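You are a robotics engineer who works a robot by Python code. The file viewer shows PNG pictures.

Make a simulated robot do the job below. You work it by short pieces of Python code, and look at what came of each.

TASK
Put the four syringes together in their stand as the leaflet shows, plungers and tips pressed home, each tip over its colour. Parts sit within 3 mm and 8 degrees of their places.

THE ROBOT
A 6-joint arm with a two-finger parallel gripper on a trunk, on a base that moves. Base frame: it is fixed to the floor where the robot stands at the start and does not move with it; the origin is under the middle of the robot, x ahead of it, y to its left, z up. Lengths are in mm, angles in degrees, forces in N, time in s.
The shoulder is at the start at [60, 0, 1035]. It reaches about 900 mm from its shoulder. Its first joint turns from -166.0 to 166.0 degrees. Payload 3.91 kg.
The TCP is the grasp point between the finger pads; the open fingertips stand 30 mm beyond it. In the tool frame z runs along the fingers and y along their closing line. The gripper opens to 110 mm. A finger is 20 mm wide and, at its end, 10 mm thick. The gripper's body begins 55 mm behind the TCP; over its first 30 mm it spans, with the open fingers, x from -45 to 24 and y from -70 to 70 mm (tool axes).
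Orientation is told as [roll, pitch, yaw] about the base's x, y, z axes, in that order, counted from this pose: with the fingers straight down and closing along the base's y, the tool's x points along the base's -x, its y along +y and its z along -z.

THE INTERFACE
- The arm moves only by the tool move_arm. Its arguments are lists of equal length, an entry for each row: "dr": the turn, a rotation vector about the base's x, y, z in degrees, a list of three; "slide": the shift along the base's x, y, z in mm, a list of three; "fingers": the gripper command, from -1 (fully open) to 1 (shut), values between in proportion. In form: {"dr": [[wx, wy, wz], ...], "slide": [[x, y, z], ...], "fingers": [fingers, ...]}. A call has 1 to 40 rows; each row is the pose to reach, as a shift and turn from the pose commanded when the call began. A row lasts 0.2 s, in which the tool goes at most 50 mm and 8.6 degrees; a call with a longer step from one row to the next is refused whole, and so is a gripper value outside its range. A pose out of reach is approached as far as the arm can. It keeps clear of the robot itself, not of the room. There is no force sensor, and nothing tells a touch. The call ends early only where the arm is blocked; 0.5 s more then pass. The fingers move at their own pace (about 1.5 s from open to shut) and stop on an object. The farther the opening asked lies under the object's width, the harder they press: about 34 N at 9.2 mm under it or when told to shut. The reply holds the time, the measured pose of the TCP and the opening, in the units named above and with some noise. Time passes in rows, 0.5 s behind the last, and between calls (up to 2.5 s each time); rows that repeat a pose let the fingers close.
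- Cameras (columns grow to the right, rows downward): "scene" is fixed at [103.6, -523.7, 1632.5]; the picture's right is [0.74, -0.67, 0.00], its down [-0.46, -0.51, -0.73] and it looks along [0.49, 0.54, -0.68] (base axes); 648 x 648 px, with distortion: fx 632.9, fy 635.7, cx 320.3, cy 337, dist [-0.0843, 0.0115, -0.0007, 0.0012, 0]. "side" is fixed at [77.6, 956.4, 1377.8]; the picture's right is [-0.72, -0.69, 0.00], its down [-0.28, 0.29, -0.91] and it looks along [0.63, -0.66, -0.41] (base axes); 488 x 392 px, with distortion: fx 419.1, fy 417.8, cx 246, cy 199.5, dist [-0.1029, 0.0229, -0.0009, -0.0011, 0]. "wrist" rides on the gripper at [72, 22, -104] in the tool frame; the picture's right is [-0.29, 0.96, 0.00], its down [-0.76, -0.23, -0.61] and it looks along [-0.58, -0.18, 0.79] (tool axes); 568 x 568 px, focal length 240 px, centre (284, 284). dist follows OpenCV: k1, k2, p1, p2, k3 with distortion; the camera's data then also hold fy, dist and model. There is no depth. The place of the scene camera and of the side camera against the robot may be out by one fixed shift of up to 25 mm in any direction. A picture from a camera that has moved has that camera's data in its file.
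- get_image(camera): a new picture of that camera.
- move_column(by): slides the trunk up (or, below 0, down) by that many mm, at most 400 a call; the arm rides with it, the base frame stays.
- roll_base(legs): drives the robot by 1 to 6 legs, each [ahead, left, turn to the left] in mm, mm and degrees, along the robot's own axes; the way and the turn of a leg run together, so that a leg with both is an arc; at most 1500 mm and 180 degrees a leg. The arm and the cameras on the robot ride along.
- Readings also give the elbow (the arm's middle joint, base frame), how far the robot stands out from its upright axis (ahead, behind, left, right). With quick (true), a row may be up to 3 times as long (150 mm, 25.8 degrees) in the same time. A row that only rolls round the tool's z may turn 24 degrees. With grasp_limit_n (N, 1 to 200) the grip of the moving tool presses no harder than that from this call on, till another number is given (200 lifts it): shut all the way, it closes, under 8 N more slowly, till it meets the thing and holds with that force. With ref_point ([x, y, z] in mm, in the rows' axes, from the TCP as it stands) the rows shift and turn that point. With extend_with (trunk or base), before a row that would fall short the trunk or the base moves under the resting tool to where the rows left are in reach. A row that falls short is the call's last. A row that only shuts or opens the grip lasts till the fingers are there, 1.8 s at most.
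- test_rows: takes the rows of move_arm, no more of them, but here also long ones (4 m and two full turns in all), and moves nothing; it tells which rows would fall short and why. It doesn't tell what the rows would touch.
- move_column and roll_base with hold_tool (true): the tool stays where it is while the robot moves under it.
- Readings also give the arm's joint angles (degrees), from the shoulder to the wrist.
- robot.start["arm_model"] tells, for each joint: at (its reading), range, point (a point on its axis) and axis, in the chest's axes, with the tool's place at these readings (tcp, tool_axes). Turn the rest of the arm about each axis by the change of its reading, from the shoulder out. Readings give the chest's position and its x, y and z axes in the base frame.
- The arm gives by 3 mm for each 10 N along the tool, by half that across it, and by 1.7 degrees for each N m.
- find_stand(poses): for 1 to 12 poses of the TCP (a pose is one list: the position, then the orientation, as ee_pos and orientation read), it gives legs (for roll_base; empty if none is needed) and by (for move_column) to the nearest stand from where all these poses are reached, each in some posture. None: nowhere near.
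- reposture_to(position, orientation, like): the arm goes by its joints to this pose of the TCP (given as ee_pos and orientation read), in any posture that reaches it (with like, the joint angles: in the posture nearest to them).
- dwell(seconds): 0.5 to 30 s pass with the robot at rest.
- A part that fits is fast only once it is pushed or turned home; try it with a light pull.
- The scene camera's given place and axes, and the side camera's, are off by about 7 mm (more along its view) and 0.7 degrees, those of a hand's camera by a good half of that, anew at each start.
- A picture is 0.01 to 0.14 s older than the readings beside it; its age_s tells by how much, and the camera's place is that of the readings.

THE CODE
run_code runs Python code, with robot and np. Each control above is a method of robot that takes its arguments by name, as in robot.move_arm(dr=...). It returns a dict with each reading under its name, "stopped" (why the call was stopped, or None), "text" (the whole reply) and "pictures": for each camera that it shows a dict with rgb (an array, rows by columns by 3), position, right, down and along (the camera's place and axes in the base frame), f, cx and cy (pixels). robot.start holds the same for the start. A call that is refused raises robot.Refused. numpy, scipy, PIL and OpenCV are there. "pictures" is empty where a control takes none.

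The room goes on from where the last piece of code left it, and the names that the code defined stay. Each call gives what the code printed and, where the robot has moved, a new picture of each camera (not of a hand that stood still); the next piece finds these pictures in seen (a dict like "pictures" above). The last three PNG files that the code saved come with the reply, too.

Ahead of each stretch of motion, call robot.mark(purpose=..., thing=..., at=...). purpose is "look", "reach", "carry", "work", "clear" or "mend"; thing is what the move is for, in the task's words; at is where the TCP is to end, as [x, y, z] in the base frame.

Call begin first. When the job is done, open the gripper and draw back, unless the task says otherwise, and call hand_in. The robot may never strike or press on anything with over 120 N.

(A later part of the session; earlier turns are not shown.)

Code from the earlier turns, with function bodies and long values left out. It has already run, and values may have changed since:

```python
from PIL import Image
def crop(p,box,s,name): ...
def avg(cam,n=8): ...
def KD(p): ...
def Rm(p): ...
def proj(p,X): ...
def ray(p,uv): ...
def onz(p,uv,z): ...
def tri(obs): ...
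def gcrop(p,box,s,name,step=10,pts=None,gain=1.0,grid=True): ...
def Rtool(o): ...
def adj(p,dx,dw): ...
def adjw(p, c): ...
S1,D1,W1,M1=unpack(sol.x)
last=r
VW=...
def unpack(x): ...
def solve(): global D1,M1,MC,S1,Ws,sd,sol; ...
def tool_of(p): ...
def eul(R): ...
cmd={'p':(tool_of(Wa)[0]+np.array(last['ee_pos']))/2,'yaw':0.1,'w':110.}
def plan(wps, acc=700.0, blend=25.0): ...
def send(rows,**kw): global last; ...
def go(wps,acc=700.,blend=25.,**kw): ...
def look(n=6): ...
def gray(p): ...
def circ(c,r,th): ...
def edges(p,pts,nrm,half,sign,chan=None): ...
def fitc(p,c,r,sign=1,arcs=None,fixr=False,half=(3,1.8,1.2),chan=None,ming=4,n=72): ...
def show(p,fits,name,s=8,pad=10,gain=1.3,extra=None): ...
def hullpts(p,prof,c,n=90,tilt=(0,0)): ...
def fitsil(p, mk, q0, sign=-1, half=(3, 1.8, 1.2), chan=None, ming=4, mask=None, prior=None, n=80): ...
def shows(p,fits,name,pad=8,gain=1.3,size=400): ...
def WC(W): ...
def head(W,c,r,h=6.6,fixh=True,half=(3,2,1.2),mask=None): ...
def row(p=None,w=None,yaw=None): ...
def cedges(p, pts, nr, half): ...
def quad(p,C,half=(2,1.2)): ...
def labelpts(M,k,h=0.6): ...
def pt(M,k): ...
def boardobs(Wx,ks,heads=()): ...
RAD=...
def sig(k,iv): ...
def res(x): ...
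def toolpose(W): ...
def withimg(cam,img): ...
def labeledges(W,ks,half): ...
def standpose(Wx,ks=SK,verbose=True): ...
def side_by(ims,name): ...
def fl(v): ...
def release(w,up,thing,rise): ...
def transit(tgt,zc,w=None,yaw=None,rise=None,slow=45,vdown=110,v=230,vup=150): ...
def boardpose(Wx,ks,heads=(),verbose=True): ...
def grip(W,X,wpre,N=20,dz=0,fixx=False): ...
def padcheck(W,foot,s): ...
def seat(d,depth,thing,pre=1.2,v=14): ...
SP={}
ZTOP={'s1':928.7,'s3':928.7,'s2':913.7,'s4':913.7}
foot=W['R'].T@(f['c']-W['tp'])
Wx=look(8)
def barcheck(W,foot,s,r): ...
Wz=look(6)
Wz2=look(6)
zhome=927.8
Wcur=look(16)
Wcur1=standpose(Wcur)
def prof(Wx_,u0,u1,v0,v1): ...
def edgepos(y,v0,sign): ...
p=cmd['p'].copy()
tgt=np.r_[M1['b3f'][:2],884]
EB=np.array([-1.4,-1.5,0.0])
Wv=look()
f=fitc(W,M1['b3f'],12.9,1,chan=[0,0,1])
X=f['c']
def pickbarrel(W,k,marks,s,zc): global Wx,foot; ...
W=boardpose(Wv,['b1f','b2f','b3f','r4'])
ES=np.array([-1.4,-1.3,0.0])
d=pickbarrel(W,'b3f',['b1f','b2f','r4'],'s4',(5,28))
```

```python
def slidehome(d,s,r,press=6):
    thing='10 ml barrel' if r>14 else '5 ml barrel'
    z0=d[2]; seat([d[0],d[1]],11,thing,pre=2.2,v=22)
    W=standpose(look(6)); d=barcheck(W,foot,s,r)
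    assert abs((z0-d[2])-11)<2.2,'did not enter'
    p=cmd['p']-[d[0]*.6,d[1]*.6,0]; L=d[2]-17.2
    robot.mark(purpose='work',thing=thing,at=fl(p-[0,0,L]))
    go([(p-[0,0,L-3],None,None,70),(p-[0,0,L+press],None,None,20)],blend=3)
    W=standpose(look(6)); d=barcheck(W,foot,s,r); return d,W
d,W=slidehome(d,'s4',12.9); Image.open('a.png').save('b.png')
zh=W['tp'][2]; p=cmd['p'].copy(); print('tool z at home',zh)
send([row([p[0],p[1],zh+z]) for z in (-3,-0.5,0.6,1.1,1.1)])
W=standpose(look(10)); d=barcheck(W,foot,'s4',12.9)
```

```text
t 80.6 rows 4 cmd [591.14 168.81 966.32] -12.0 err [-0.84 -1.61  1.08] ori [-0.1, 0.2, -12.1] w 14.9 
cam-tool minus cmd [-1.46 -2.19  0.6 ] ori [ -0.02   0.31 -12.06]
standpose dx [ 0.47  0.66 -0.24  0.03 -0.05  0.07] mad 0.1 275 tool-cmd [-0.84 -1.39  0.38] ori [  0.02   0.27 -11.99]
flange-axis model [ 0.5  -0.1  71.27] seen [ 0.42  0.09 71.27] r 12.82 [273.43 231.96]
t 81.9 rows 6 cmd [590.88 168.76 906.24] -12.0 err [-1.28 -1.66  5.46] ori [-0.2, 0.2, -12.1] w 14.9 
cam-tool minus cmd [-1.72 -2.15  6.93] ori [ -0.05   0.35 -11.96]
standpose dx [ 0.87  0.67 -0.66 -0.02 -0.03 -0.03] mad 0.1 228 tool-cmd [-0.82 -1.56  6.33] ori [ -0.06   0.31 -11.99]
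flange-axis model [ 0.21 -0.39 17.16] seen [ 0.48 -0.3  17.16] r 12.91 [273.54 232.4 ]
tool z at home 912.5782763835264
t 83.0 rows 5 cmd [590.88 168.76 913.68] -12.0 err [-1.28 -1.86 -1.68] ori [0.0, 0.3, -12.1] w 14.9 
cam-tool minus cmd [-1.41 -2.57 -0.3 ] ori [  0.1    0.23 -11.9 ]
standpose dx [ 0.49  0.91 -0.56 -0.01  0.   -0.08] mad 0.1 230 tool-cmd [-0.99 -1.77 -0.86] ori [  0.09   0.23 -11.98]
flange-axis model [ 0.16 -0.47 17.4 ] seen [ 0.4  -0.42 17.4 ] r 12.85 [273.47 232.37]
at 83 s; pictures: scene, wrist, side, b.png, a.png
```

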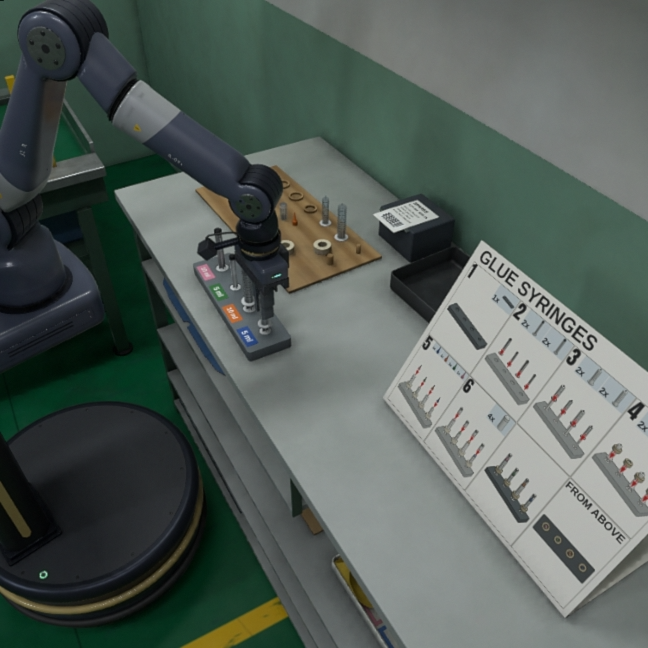

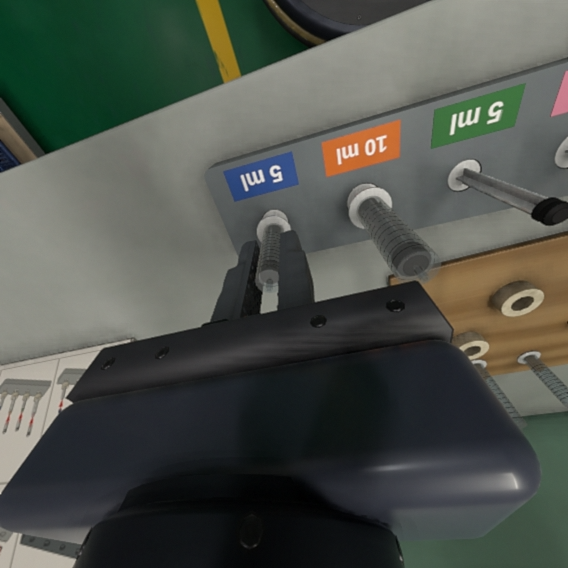

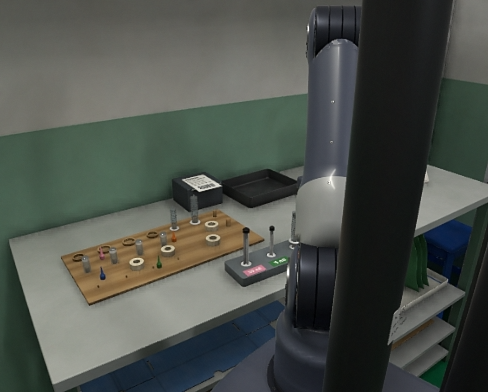

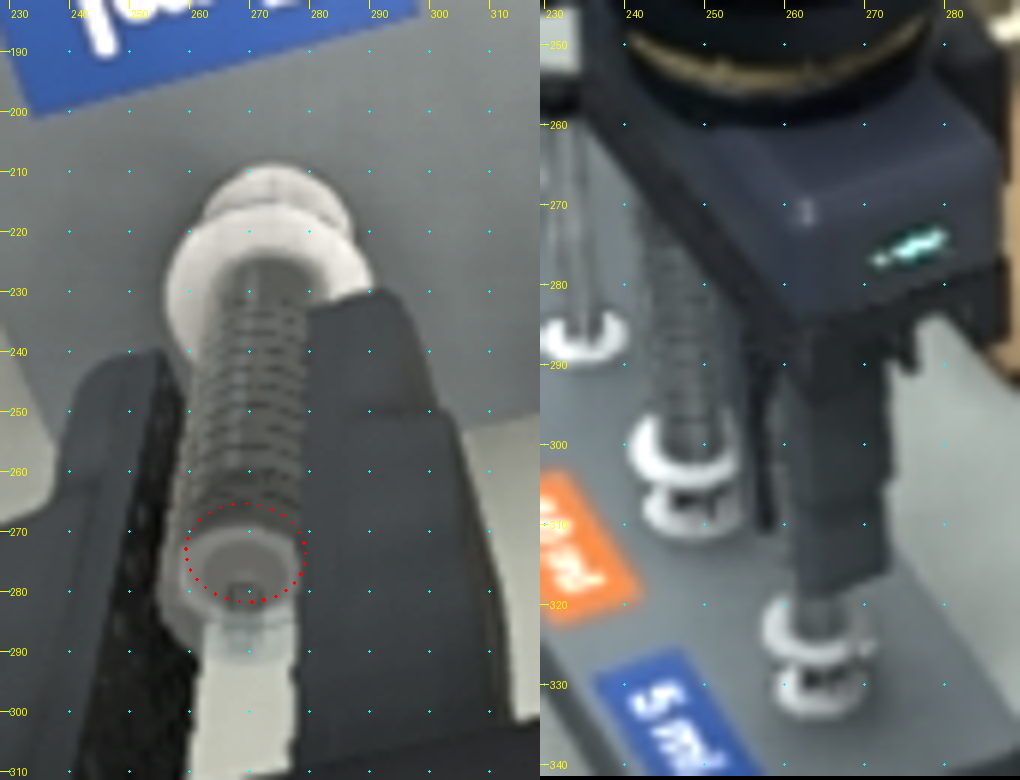

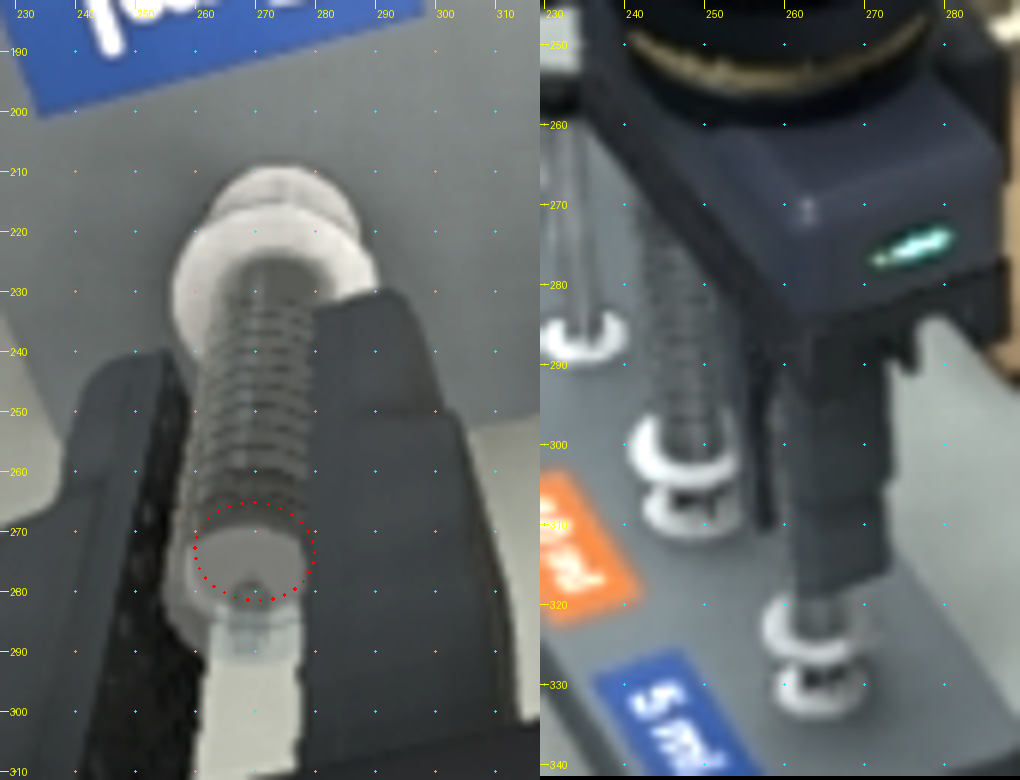

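```python
send([row(cmd['p']+[0,0,0.5])])
W=standpose(look(10)); d=barcheck(W,foot,'s4',12.9)
```

```text
t 83.4 rows 1 cmd [590.88 168.76 914.18] -12.0 err [-1.28 -1.86 -1.98] ori [0.0, 0.3, -12.1] w 14.9 
cam-tool minus cmd [-1.31 -2.63 -0.62] ori [  0.12   0.23 -11.9 ]
standpose dx [ 0.42  0.93 -0.64 -0.01  0.01 -0.08] mad 0.1 230 tool-cmd [-0.97 -1.8  -1.26] ori [  0.12   0.24 -11.98]
flange-axis model [ 0.17 -0.48 17.5 ] seen [ 0.43 -0.41 17.5 ] r 12.87 [273.51 232.4 ]
at 83 s; pictures: scene, wrist, side, a.png
```

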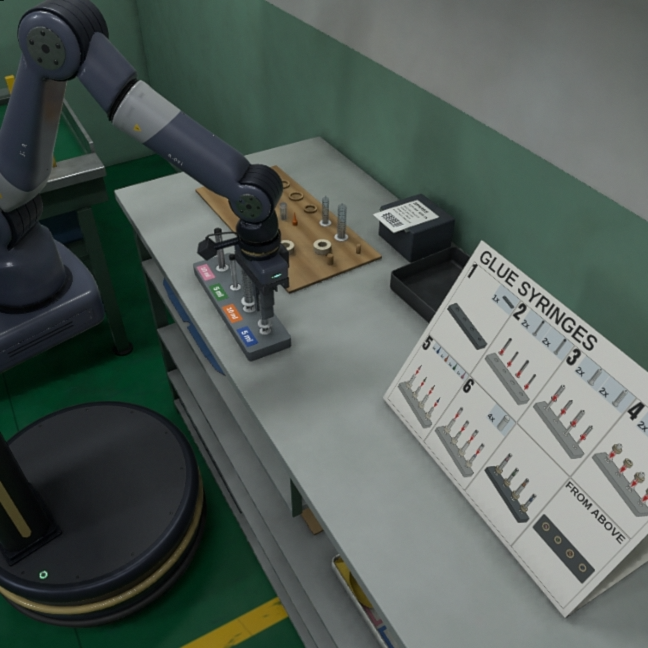

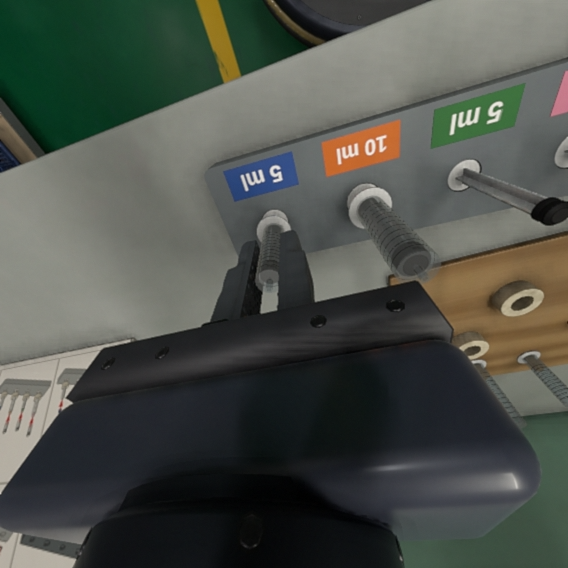

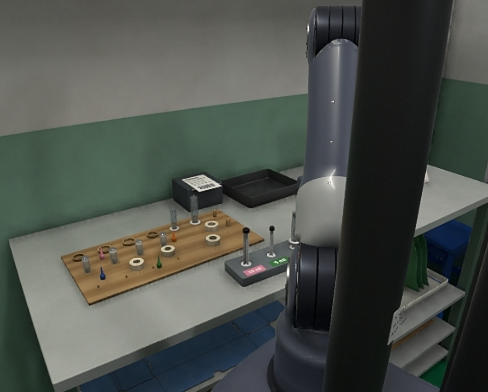

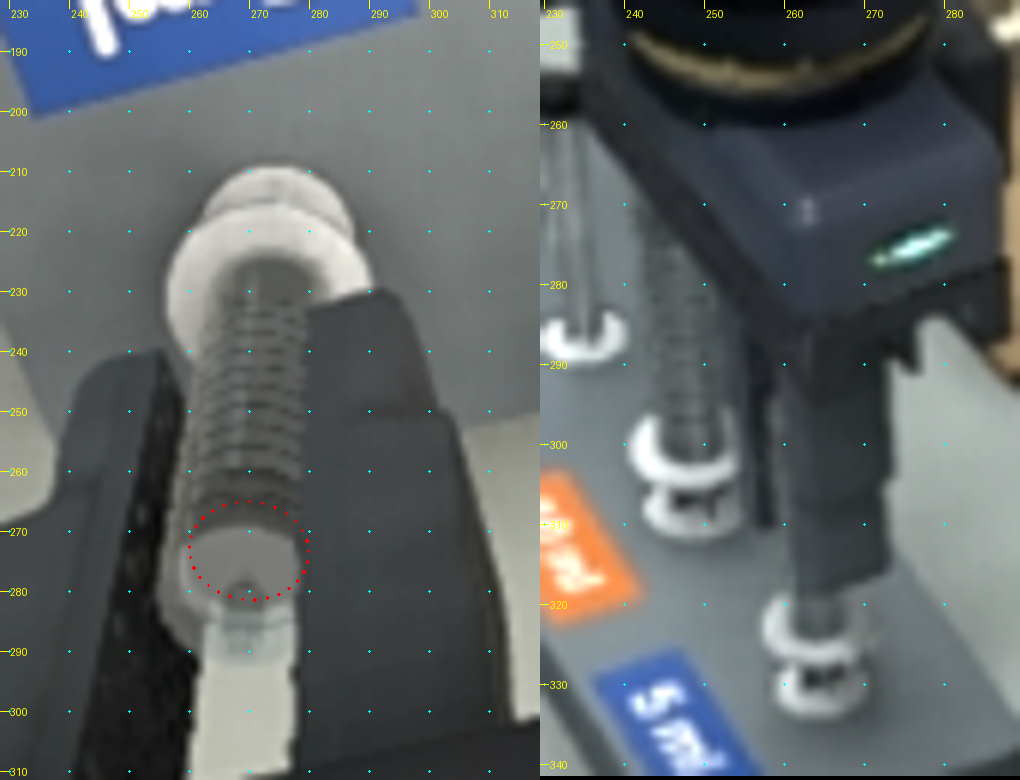

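```python
W=standpose(look(10)); d=barcheck(W,foot,'s4',12.9)
r=robot.dwell(seconds=1.0); last=r; print(r['t'],np.array(r['ee_pos'])-cmd['p'])
W=standpose(look(10)); d=barcheck(W,foot,'s4',12.9)
```

```text
cam-tool minus cmd [-1.31 -2.63 -0.62] ori [  0.12   0.23 -11.9 ]
standpose dx [ 0.42  0.93 -0.63 -0.01  0.01 -0.08] mad 0.1 230 tool-cmd [-0.97 -1.8  -1.25] ori [  0.12   0.24 -11.98]
flange-axis model [ 0.17 -0.48 17.51] seen [ 0.44 -0.4  17.51] r 12.87 [273.53 232.41]
84.4 [ 0.02 -1.46 -0.38]
cam-tool minus cmd [-1.31 -2.64 -0.31] ori [  0.12   0.23 -11.9 ]
standpose dx [ 0.42  0.89 -0.55  0.    0.01 -0.08] mad 0.1 230 tool-cmd [-0.97 -1.83 -0.88] ori [  0.12   0.24 -11.97]
flange-axis model [ 0.17 -0.51 17.88] seen [ 0.44 -0.42 17.88] r 12.89 [273.53 232.41]
at 84 s; pictures: scene, wrist, side, a.png
```

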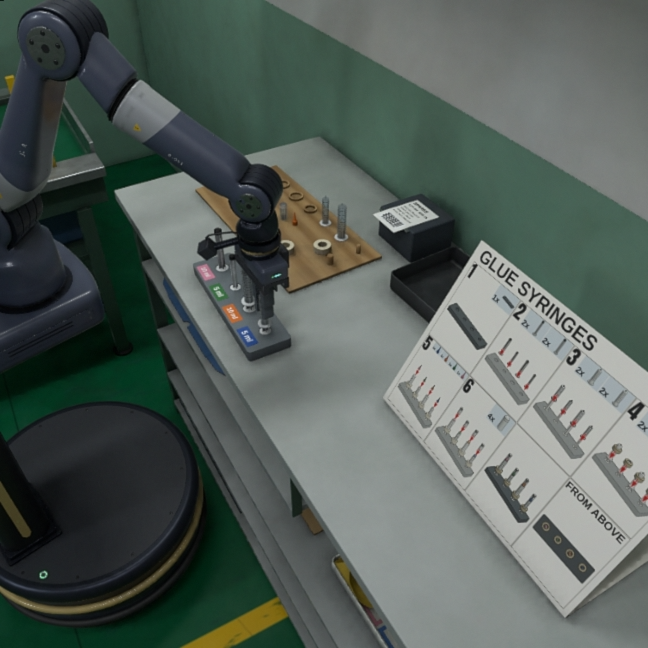

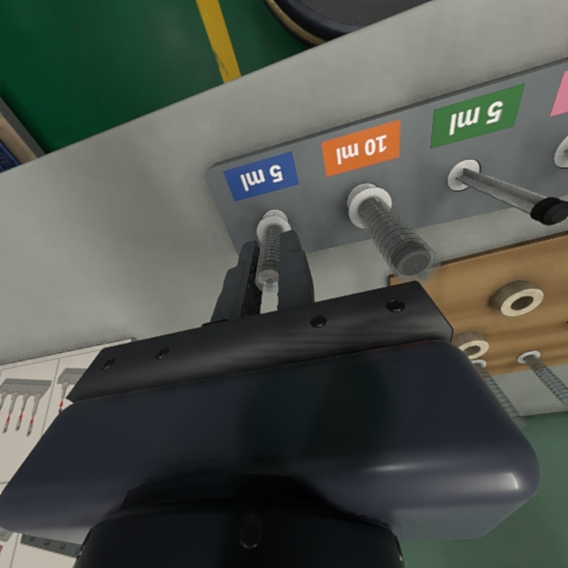

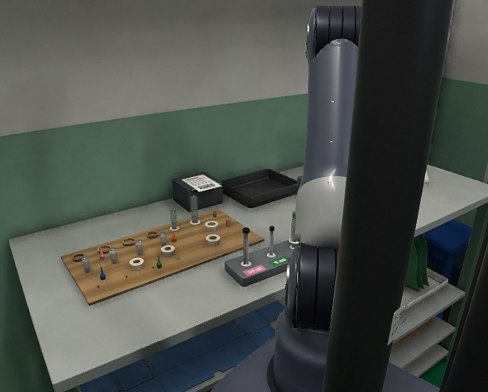

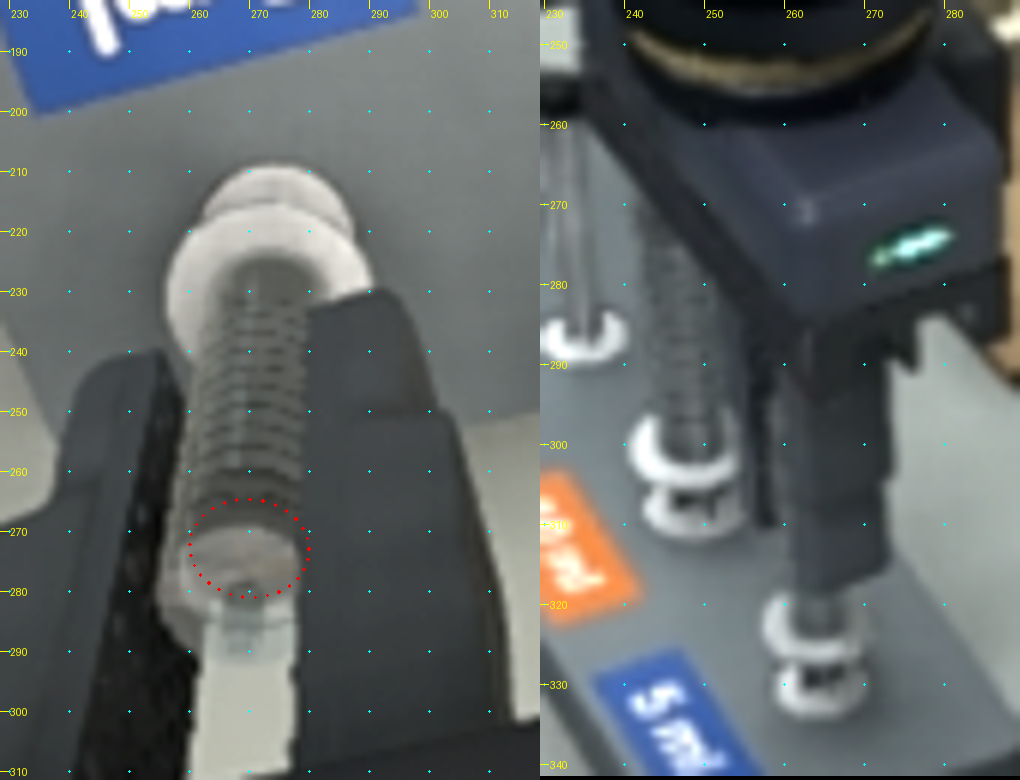

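```python
p=cmd['p'].copy()
send([row([p[0],p[1],zh-0.5]),row([p[0],p[1],zh-2.5])])
release(30,2.8,'5 ml barrel',70)
tgt=np.r_[M1['b2f'][:2],899]; EB=np.array([-0.7,-2.0,-0.2])
robot.mark(purpose='reach',thing='10 ml barrel',at=fl(tgt))
transit(tgt-EB,(995,972),w=34)
Wv=look(); W=boardpose(Wv,['b1f','b2f','r4','r3'])
print('flange in tool',W['R'].T@(M1['b2f']-W['tp']))
```

```text
t 85.0 rows 2 cmd [590.88 168.76 910.08] -12.0 err [-0.78 -0.96  2.62] ori [-0.1, 0.1, -12.1] w 14.9 
t 85.7 rows 2 cmd [590.88 168.76 912.88] -12.0 err [-1.08 -0.96 -0.68] ori [-0.1, 0.1, -12.1] w 29.9 
t 89.1 rows 14 cmd [904.31 302.3  899.2 ] -12.0 err [-0.61 -4.2   0.6 ] ori [0.0, 0.2, -12.2] w 32.9 
cam-tool minus cmd [-0.92 -3.11  1.42] ori [  0.13   0.26 -11.96]
boardpose dx [ 0.08  0.28 -1.11  0.02 -0.02 -0.09] res [0.07 0.04 0.08 0.05] tool-cmd [-0.89 -2.89  0.33] ori [  0.16   0.24 -12.05]
flange in tool [-0.3   0.71 72.96]
at 89 s; pictures: scene, wrist, side
```

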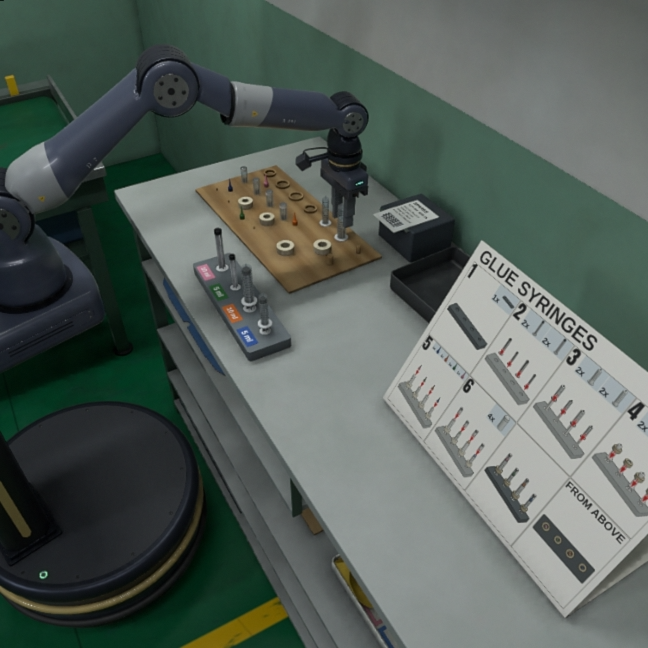

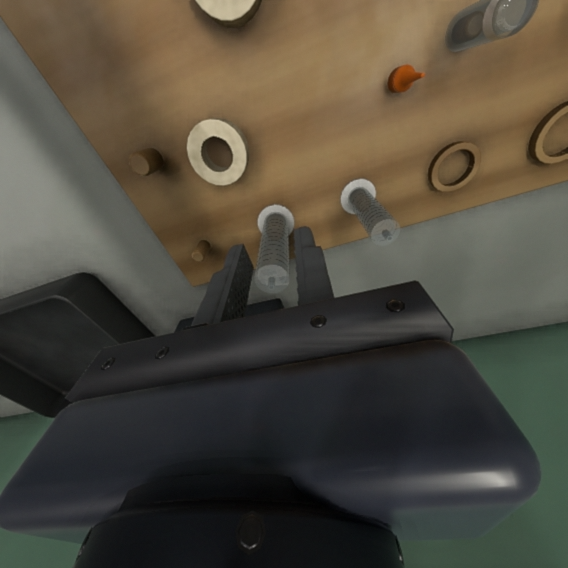

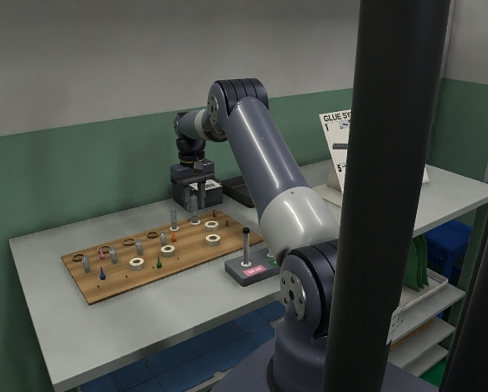

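```python
ES=np.array([-0.9,-0.8,0.0])
d=pickbarrel(W,'b2f',['b1f','r4'],'s1',(0,28))
```

```text
flange in tool [-0.29  0.68 72.96] 14.606353221800076
t 89.8 rows 2 cmd [904.81 303.25 899.2 ] -12.0 err [-0.01 -1.45  1.1 ] ori [-0.1, 0.3, -12.2] w 18.4 
cam-tool minus cmd [-1.07 -2.34  0.96] ori [  0.05   0.33 -12.11]
boardpose dx [ 0.43 -0.21 -0.35 -0.02 -0.02  0.01] res [0.03 0.03] tool-cmd [-0.59 -2.58  0.65] ori [  0.04   0.31 -12.1 ]
foot [ 0.07 -0.39 73.28] [0.1  0.16 0.  ] [274.08 222.54]
t 92.9 rows 13 cmd [ 641.98  371.4  1008.78] -12.0 err [-1.98 -1.9  -0.28] ori [0.0, 0.3, -12.1] w 18.3 
cam-tool minus cmd [-3.72 -2.69 -0.01] ori [  0.16   0.38 -12.01]
standpose dx [ 1.13  0.72  0.17  0.03 -0.14 -0.02] mad 0.1 288 tool-cmd [-2.34 -1.92  0.29] ori [  0.22   0.25 -12.03]
flange-axis model [-1.84 -1.15 97.2 ] seen [-1.9  -1.15 97.2 ] r 14.61 [274.05 222.5 ]
at 93 s; pictures: scene, wrist, side, a.png
```

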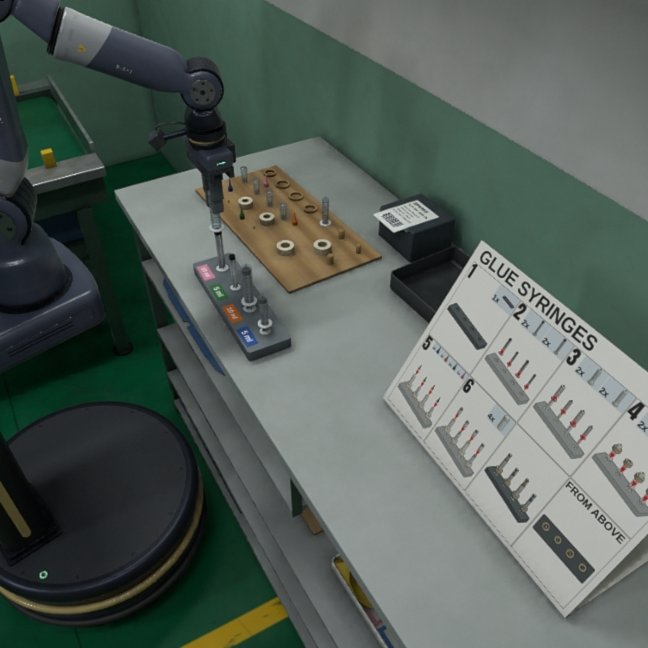

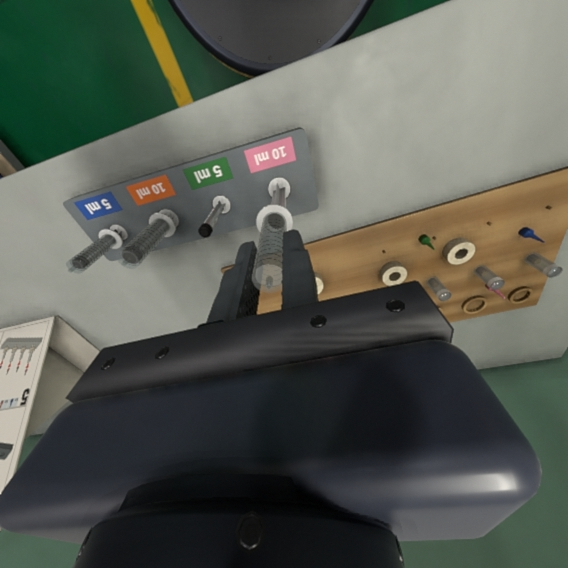

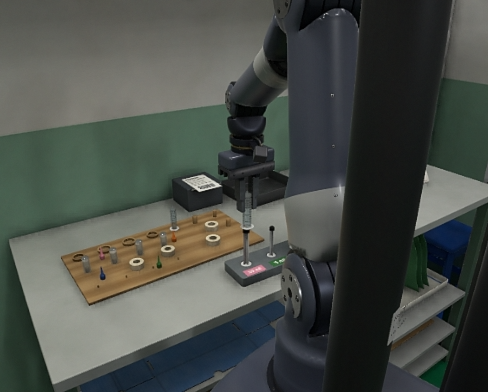

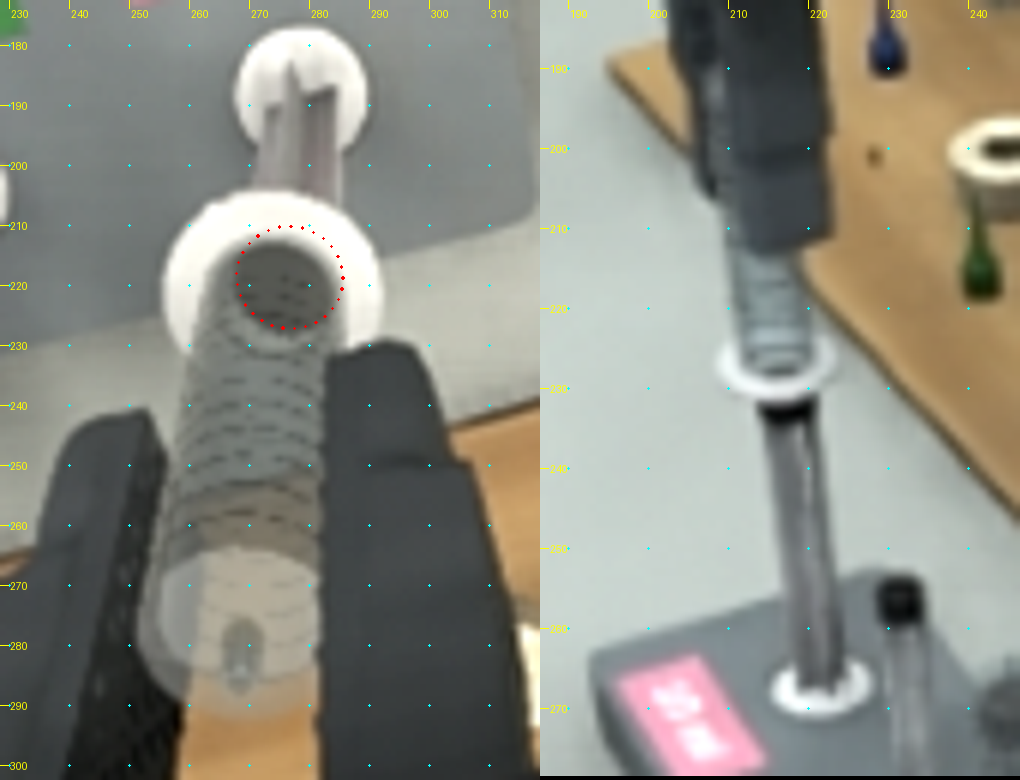

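```python
d,W=slidehome([d[0]*.9,d[1],d[2]],'s1',14.6)
```

```text
t 94.1 rows 4 cmd [643.69 372.55 997.78] -12.0 err [-1.99 -0.85  3.12] ori [0.0, 0.3, -12.1] w 18.3 
cam-tool minus cmd [-1.78 -1.55  1.67] ori [  0.03   0.43 -12.02]
standpose dx [ 0.42  0.38  0.75 -0.04 -0.04 -0.03] mad 0.1 288 tool-cmd [-1.3 -1.3  2.5] ori [ -0.01   0.38 -12.06]
flange-axis model [ 0.69  0.37 88.41] seen [ 0.53  0.35 88.41] r 14.65 [273.96 222.41]
Traceback (most recent call last):
  File "code55", line 2, in <module>
    d,W=slidehome([d[0]*.9,d[1],d[2]],'s1',14.6)
        ~~~~~~~~~^^^^^^^^^^^^^^^^^^^^^^^^^^^^^^^
  File "code50", line 6, in slidehome
    assert abs((z0-d[2])-11)<2.2,'did not enter'
           ^^^^^^^^^^^^^^^^^^^^^
AssertionError: did not enter
at 94 s; pictures: scene, wrist, side, a.png
```

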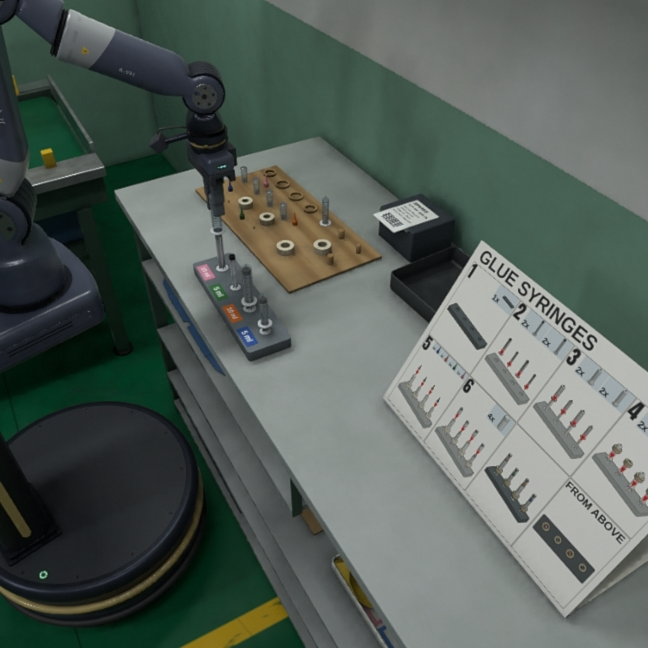

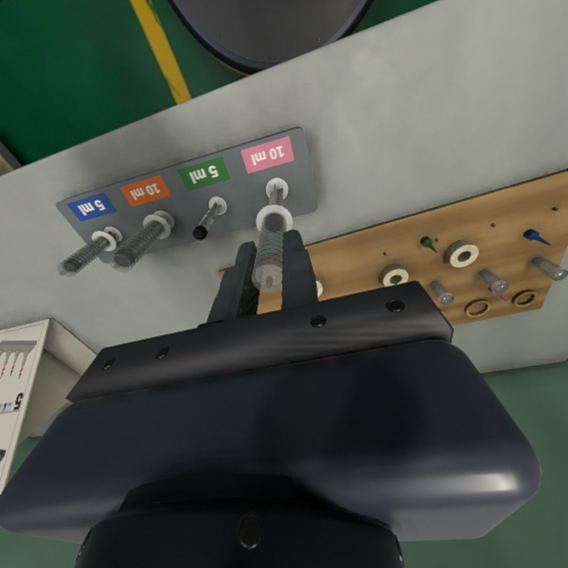

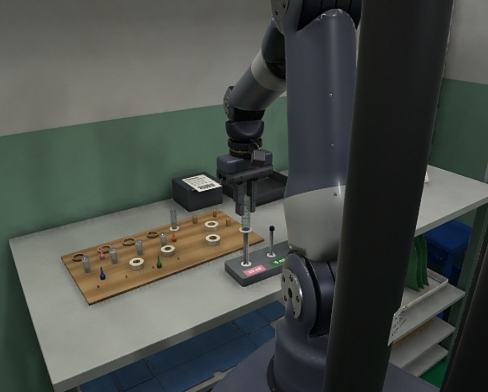

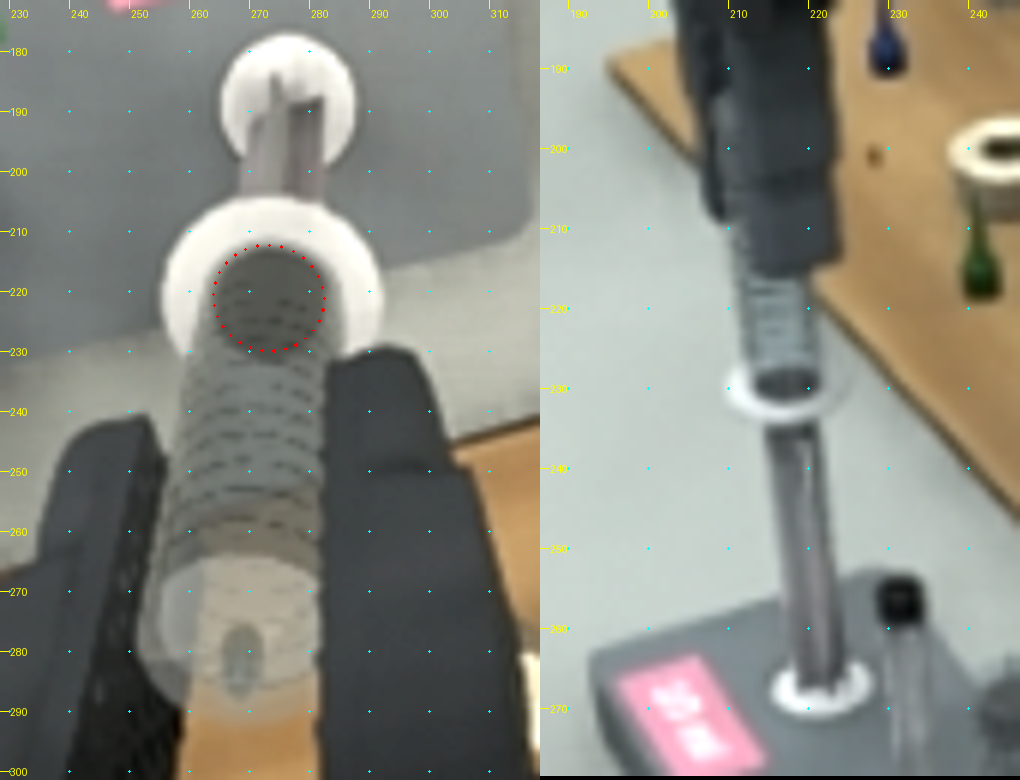

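```python
d=np.array([0.53,0.35,88.41]); p=cmd['p']-[0.5,0.35,0]
send([row(p-[0,0,1]),row(p-[0,0,4]),row(p-[0,0,5]),row(p-[0,0,5])])
W=standpose(look(6)); d=barcheck(W,foot,'s1',14.6)
```

```text
t 94.9 rows 4 cmd [643.19 372.2  992.78] -12.0 err [-1.89 -1.4  -0.08] ori [0.1, 0.2, -12.0] w 18.3 
cam-tool minus cmd [-0.75 -1.94 -0.42] ori [  0.18   0.29 -11.98]
standpose dx [-0.25  0.28  0.12 -0.    0.04 -0.07] mad 0.1 288 tool-cmd [-1.12 -1.73 -0.34] ori [  0.17   0.33 -12.05]
flange-axis model [ 0.47 -0.2  80.57] seen [ 0.35 -0.25 80.57] r 14.64 [273.95 222.47]
at 95 s; pictures: scene, wrist, side, a.png
```

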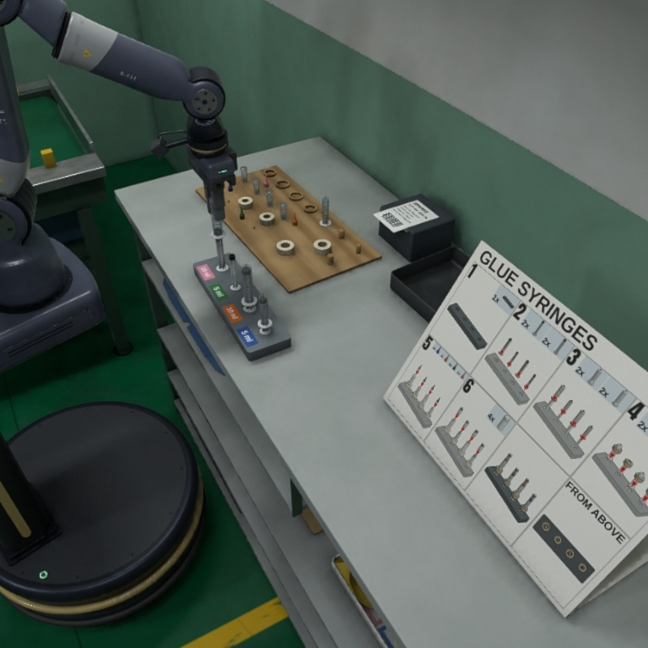

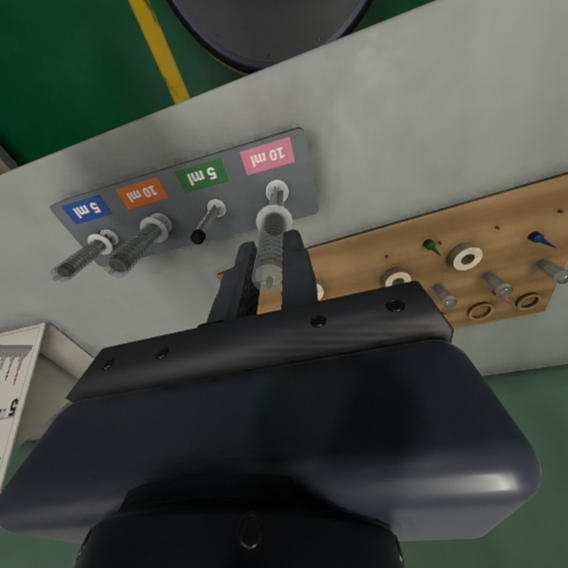

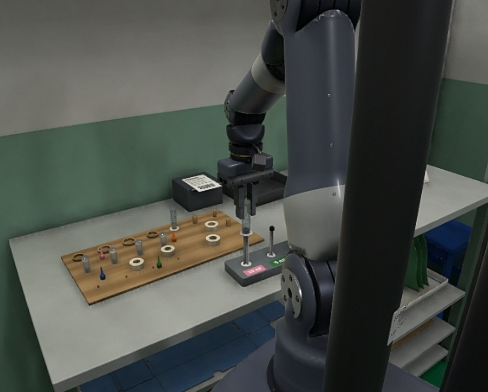

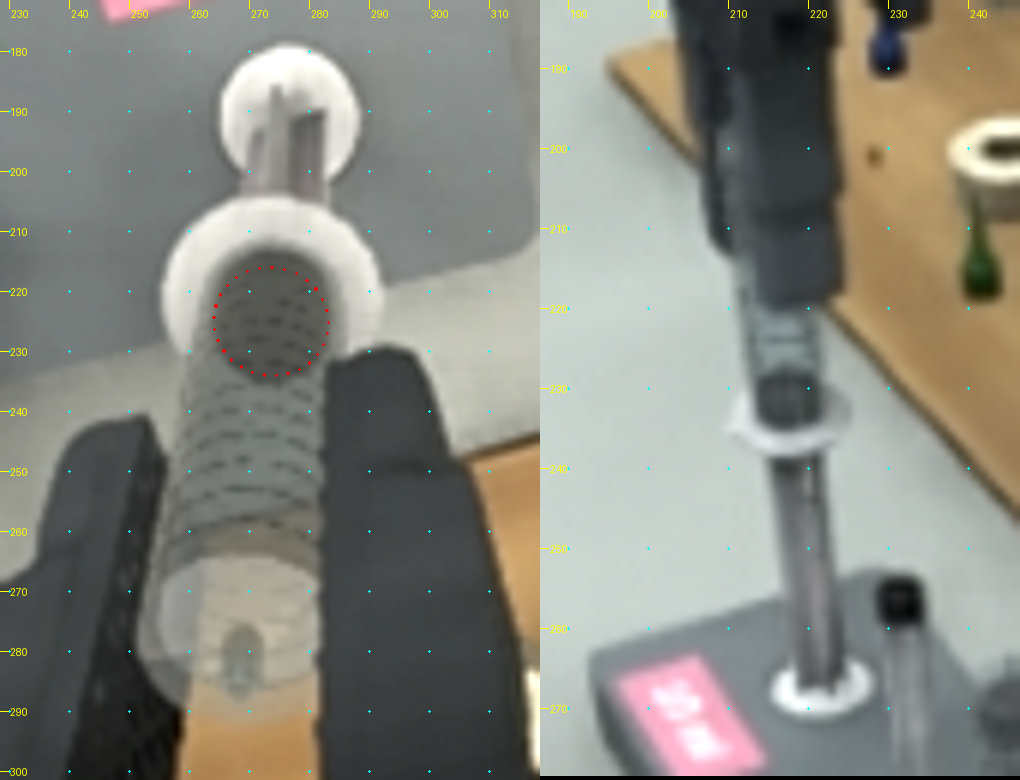

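```python
def finishbarrel(d,s,r,press=7):
    thing='10 ml barrel' if r>14 else '5 ml barrel'
    p=cmd['p']-[d[0]*.6,d[1]*.6,0]; L=d[2]-17.2
    robot.mark(purpose='work',thing=thing,at=fl(p-[0,0,L]))
    go([(p-[0,0,L-3],None,None,70),(p-[0,0,L+press],None,None,20)],blend=3)
    W=standpose(look(6)); d=barcheck(W,foot,s,r); return d,W
d,W=finishbarrel(d,'s1',14.6)
assert abs(d[2]-17.2)<0.7
release(32,W['tp'][2]-cmd['p'][2]-0.3,'10 ml barrel',65)
tgt=np.r_[M1['b1f'][:2],884]; EB=np.array([-0.9,-2.0,0.1])
robot.mark(purpose='reach',thing='5 ml barrel',at=fl(tgt))
transit(tgt-EB,(995,960),w=30)
Wv=look(); W=boardpose(Wv,['b1f','r4','r3'])
print('flange in tool',W['R'].T@(M1['b1f']-W['tp']))
```

```text
t 96.5 rows 7 cmd [642.98 372.35 922.41] -12.0 err [-0.48 -2.75  7.49] ori [-0.1, -0.1, -12.1] w 18.3 
cam-tool minus cmd [-1.77 -0.92  7.44] ori [ -0.1   -0.09 -11.97]
standpose dx [ 0.59 -0.27 -0.61  0.   -0.04 -0.07] mad 0.1 288 tool-cmd [-1.15 -1.27  6.86] ori [ -0.09  -0.13 -12.04]
flange-axis model [ 0.74 -0.04 17.4 ] seen [ 0.54 -0.19 17.4 ] r 14.57 [273.79 222.42]
t 97.6 rows 2 cmd [642.98 372.35 928.97] -12.0 err [ 0.02 -2.55  0.63] ori [-0.1, -0.1, -12.1] w 32.3 
t 100.5 rows 12 cmd [916.24 366.11 883.9 ] -12.0 err [-0.54 -1.01  0.3 ] ori [0.1, 0.2, -12.1] w 30.5 
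cam-tool minus cmd [-1.5  -1.25 -0.09] ori [  0.09   0.36 -12.04]
boardpose dx [ 0.47 -0.02  0.21  0.02 -0.06 -0.04] res [0.1  0.05 0.02] tool-cmd [-0.95 -1.27  0.18] ori [  0.12   0.31 -12.08]
flange in tool [-0.51 -0.82 57.49]
at 101 s; pictures: scene, wrist, side, a.png
```

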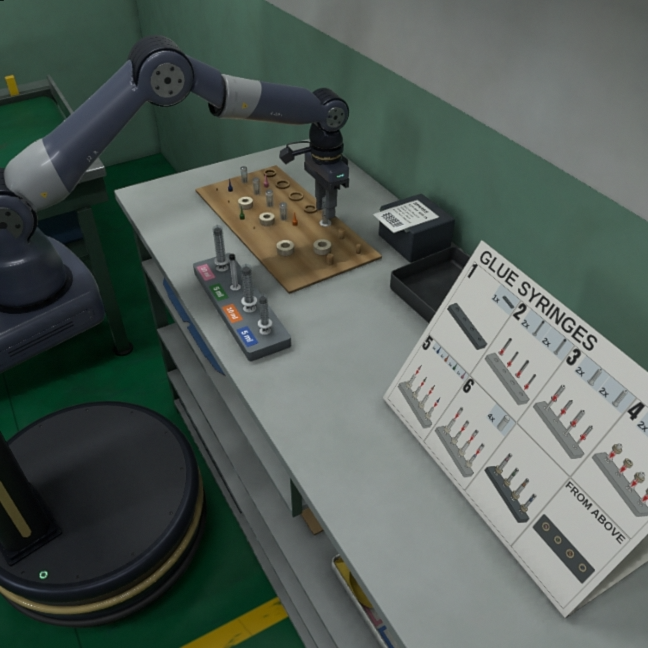

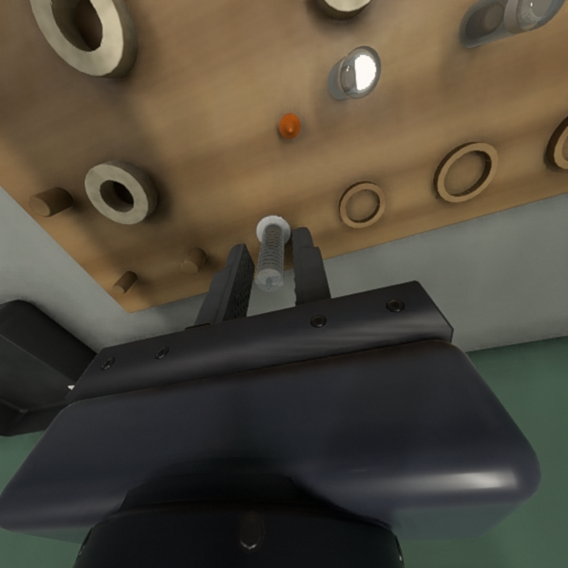

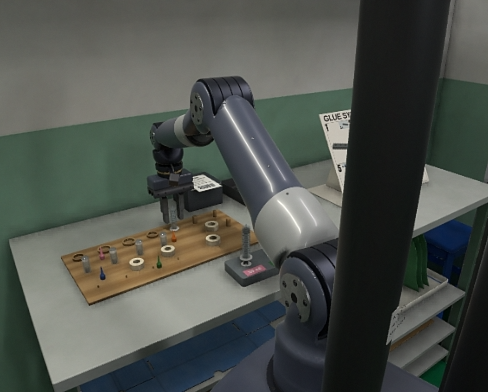

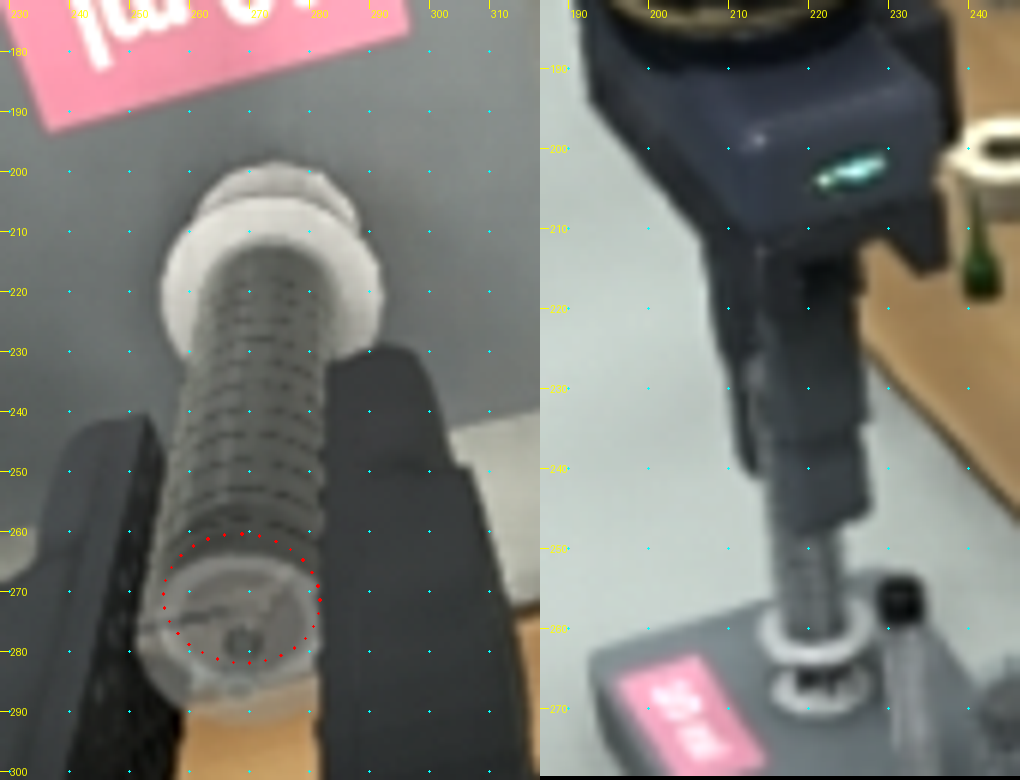

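```python
_plan=plan
def transit(tgt,zc,w=None,yaw=None,rise=None,vdown=110,v=230,vup=150,hold=1):
    p0=cmd['p'].copy(); wps=[]
    if rise: wps.append((p0+[0,0,rise[0]],None,None,rise[1]))
    wps+=[([p0[0],p0[1],zc[0]],None,None,vup),([tgt[0],tgt[1],zc[1]],yaw,w,v),(tgt,None,None,vdown)]
    rows=plan(wps,700,28); return send(np.r_[rows,[rows[-1]]*hold] if hold else rows)
def seat(d,depth,thing,pre=1.2,v=14,hold=1):
    p=cmd['p']+[-d[0],-d[1],0]
    robot.mark(purpose='work',thing=thing,at=fl(p-[0,0,depth]))
    rows=[row(p-[0,0,pre*.5]),row(p-[0,0,pre])]
    n=max(1,int(np.ceil((depth-pre)/(v*.2))))
    rows+=[row(p-[0,0,pre+(depth-pre)*(i+1)/n]) for i in range(n)]
    return send(rows+[rows[-1]]*hold)
ES=np.array([-1.2,-1.6,0.0])
d=pickbarrel(W,'b1f',['r4','r3'],'s2',(5,28))
```

```text
flange in tool [-0.46 -0.79 57.49] 12.863599749832849
t 101.5 rows 2 cmd [916.59 365.59 883.9 ] -12.0 err [-0.49 -1.49 -0.2 ] ori [-0.1, 0.1, -12.1] w 14.9 
cam-tool minus cmd [-2.31 -1.26 -0.14] ori [ -0.05   0.29 -12.09]
boardpose dx [ 0.51 -0.2  -0.55  0.   -0.06  0.  ] res [0.03 0.02] tool-cmd [-1.7  -1.46 -0.64] ori [ -0.04   0.24 -12.08]
foot [ 0.08 -0.68 56.68] [-0.85 -0.65  0.  ] [272.86 231.68]
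t 104.5 rows 14 cmd [625.21 304.32 977.18] -12.0 err [-1.31 -1.82  1.32] ori [-0.1, 0.1, -12.1] w 14.8 
cam-tool minus cmd [-0.27 -2.39  1.8 ] ori [ -0.04   0.19 -11.98]
standpose dx [-0.04  0.2   0.1   0.03  0.   -0.11] mad 0.1 288 tool-cmd [-0.39 -2.24  1.88] ori [ -0.01   0.2  -12.09]
flange-axis model [ 0.4  -1.25 83.79] seen [ 0.32 -1.19 83.79] r 12.76 [272.92 231.58]
at 105 s; pictures: scene, wrist, side, a.png
```

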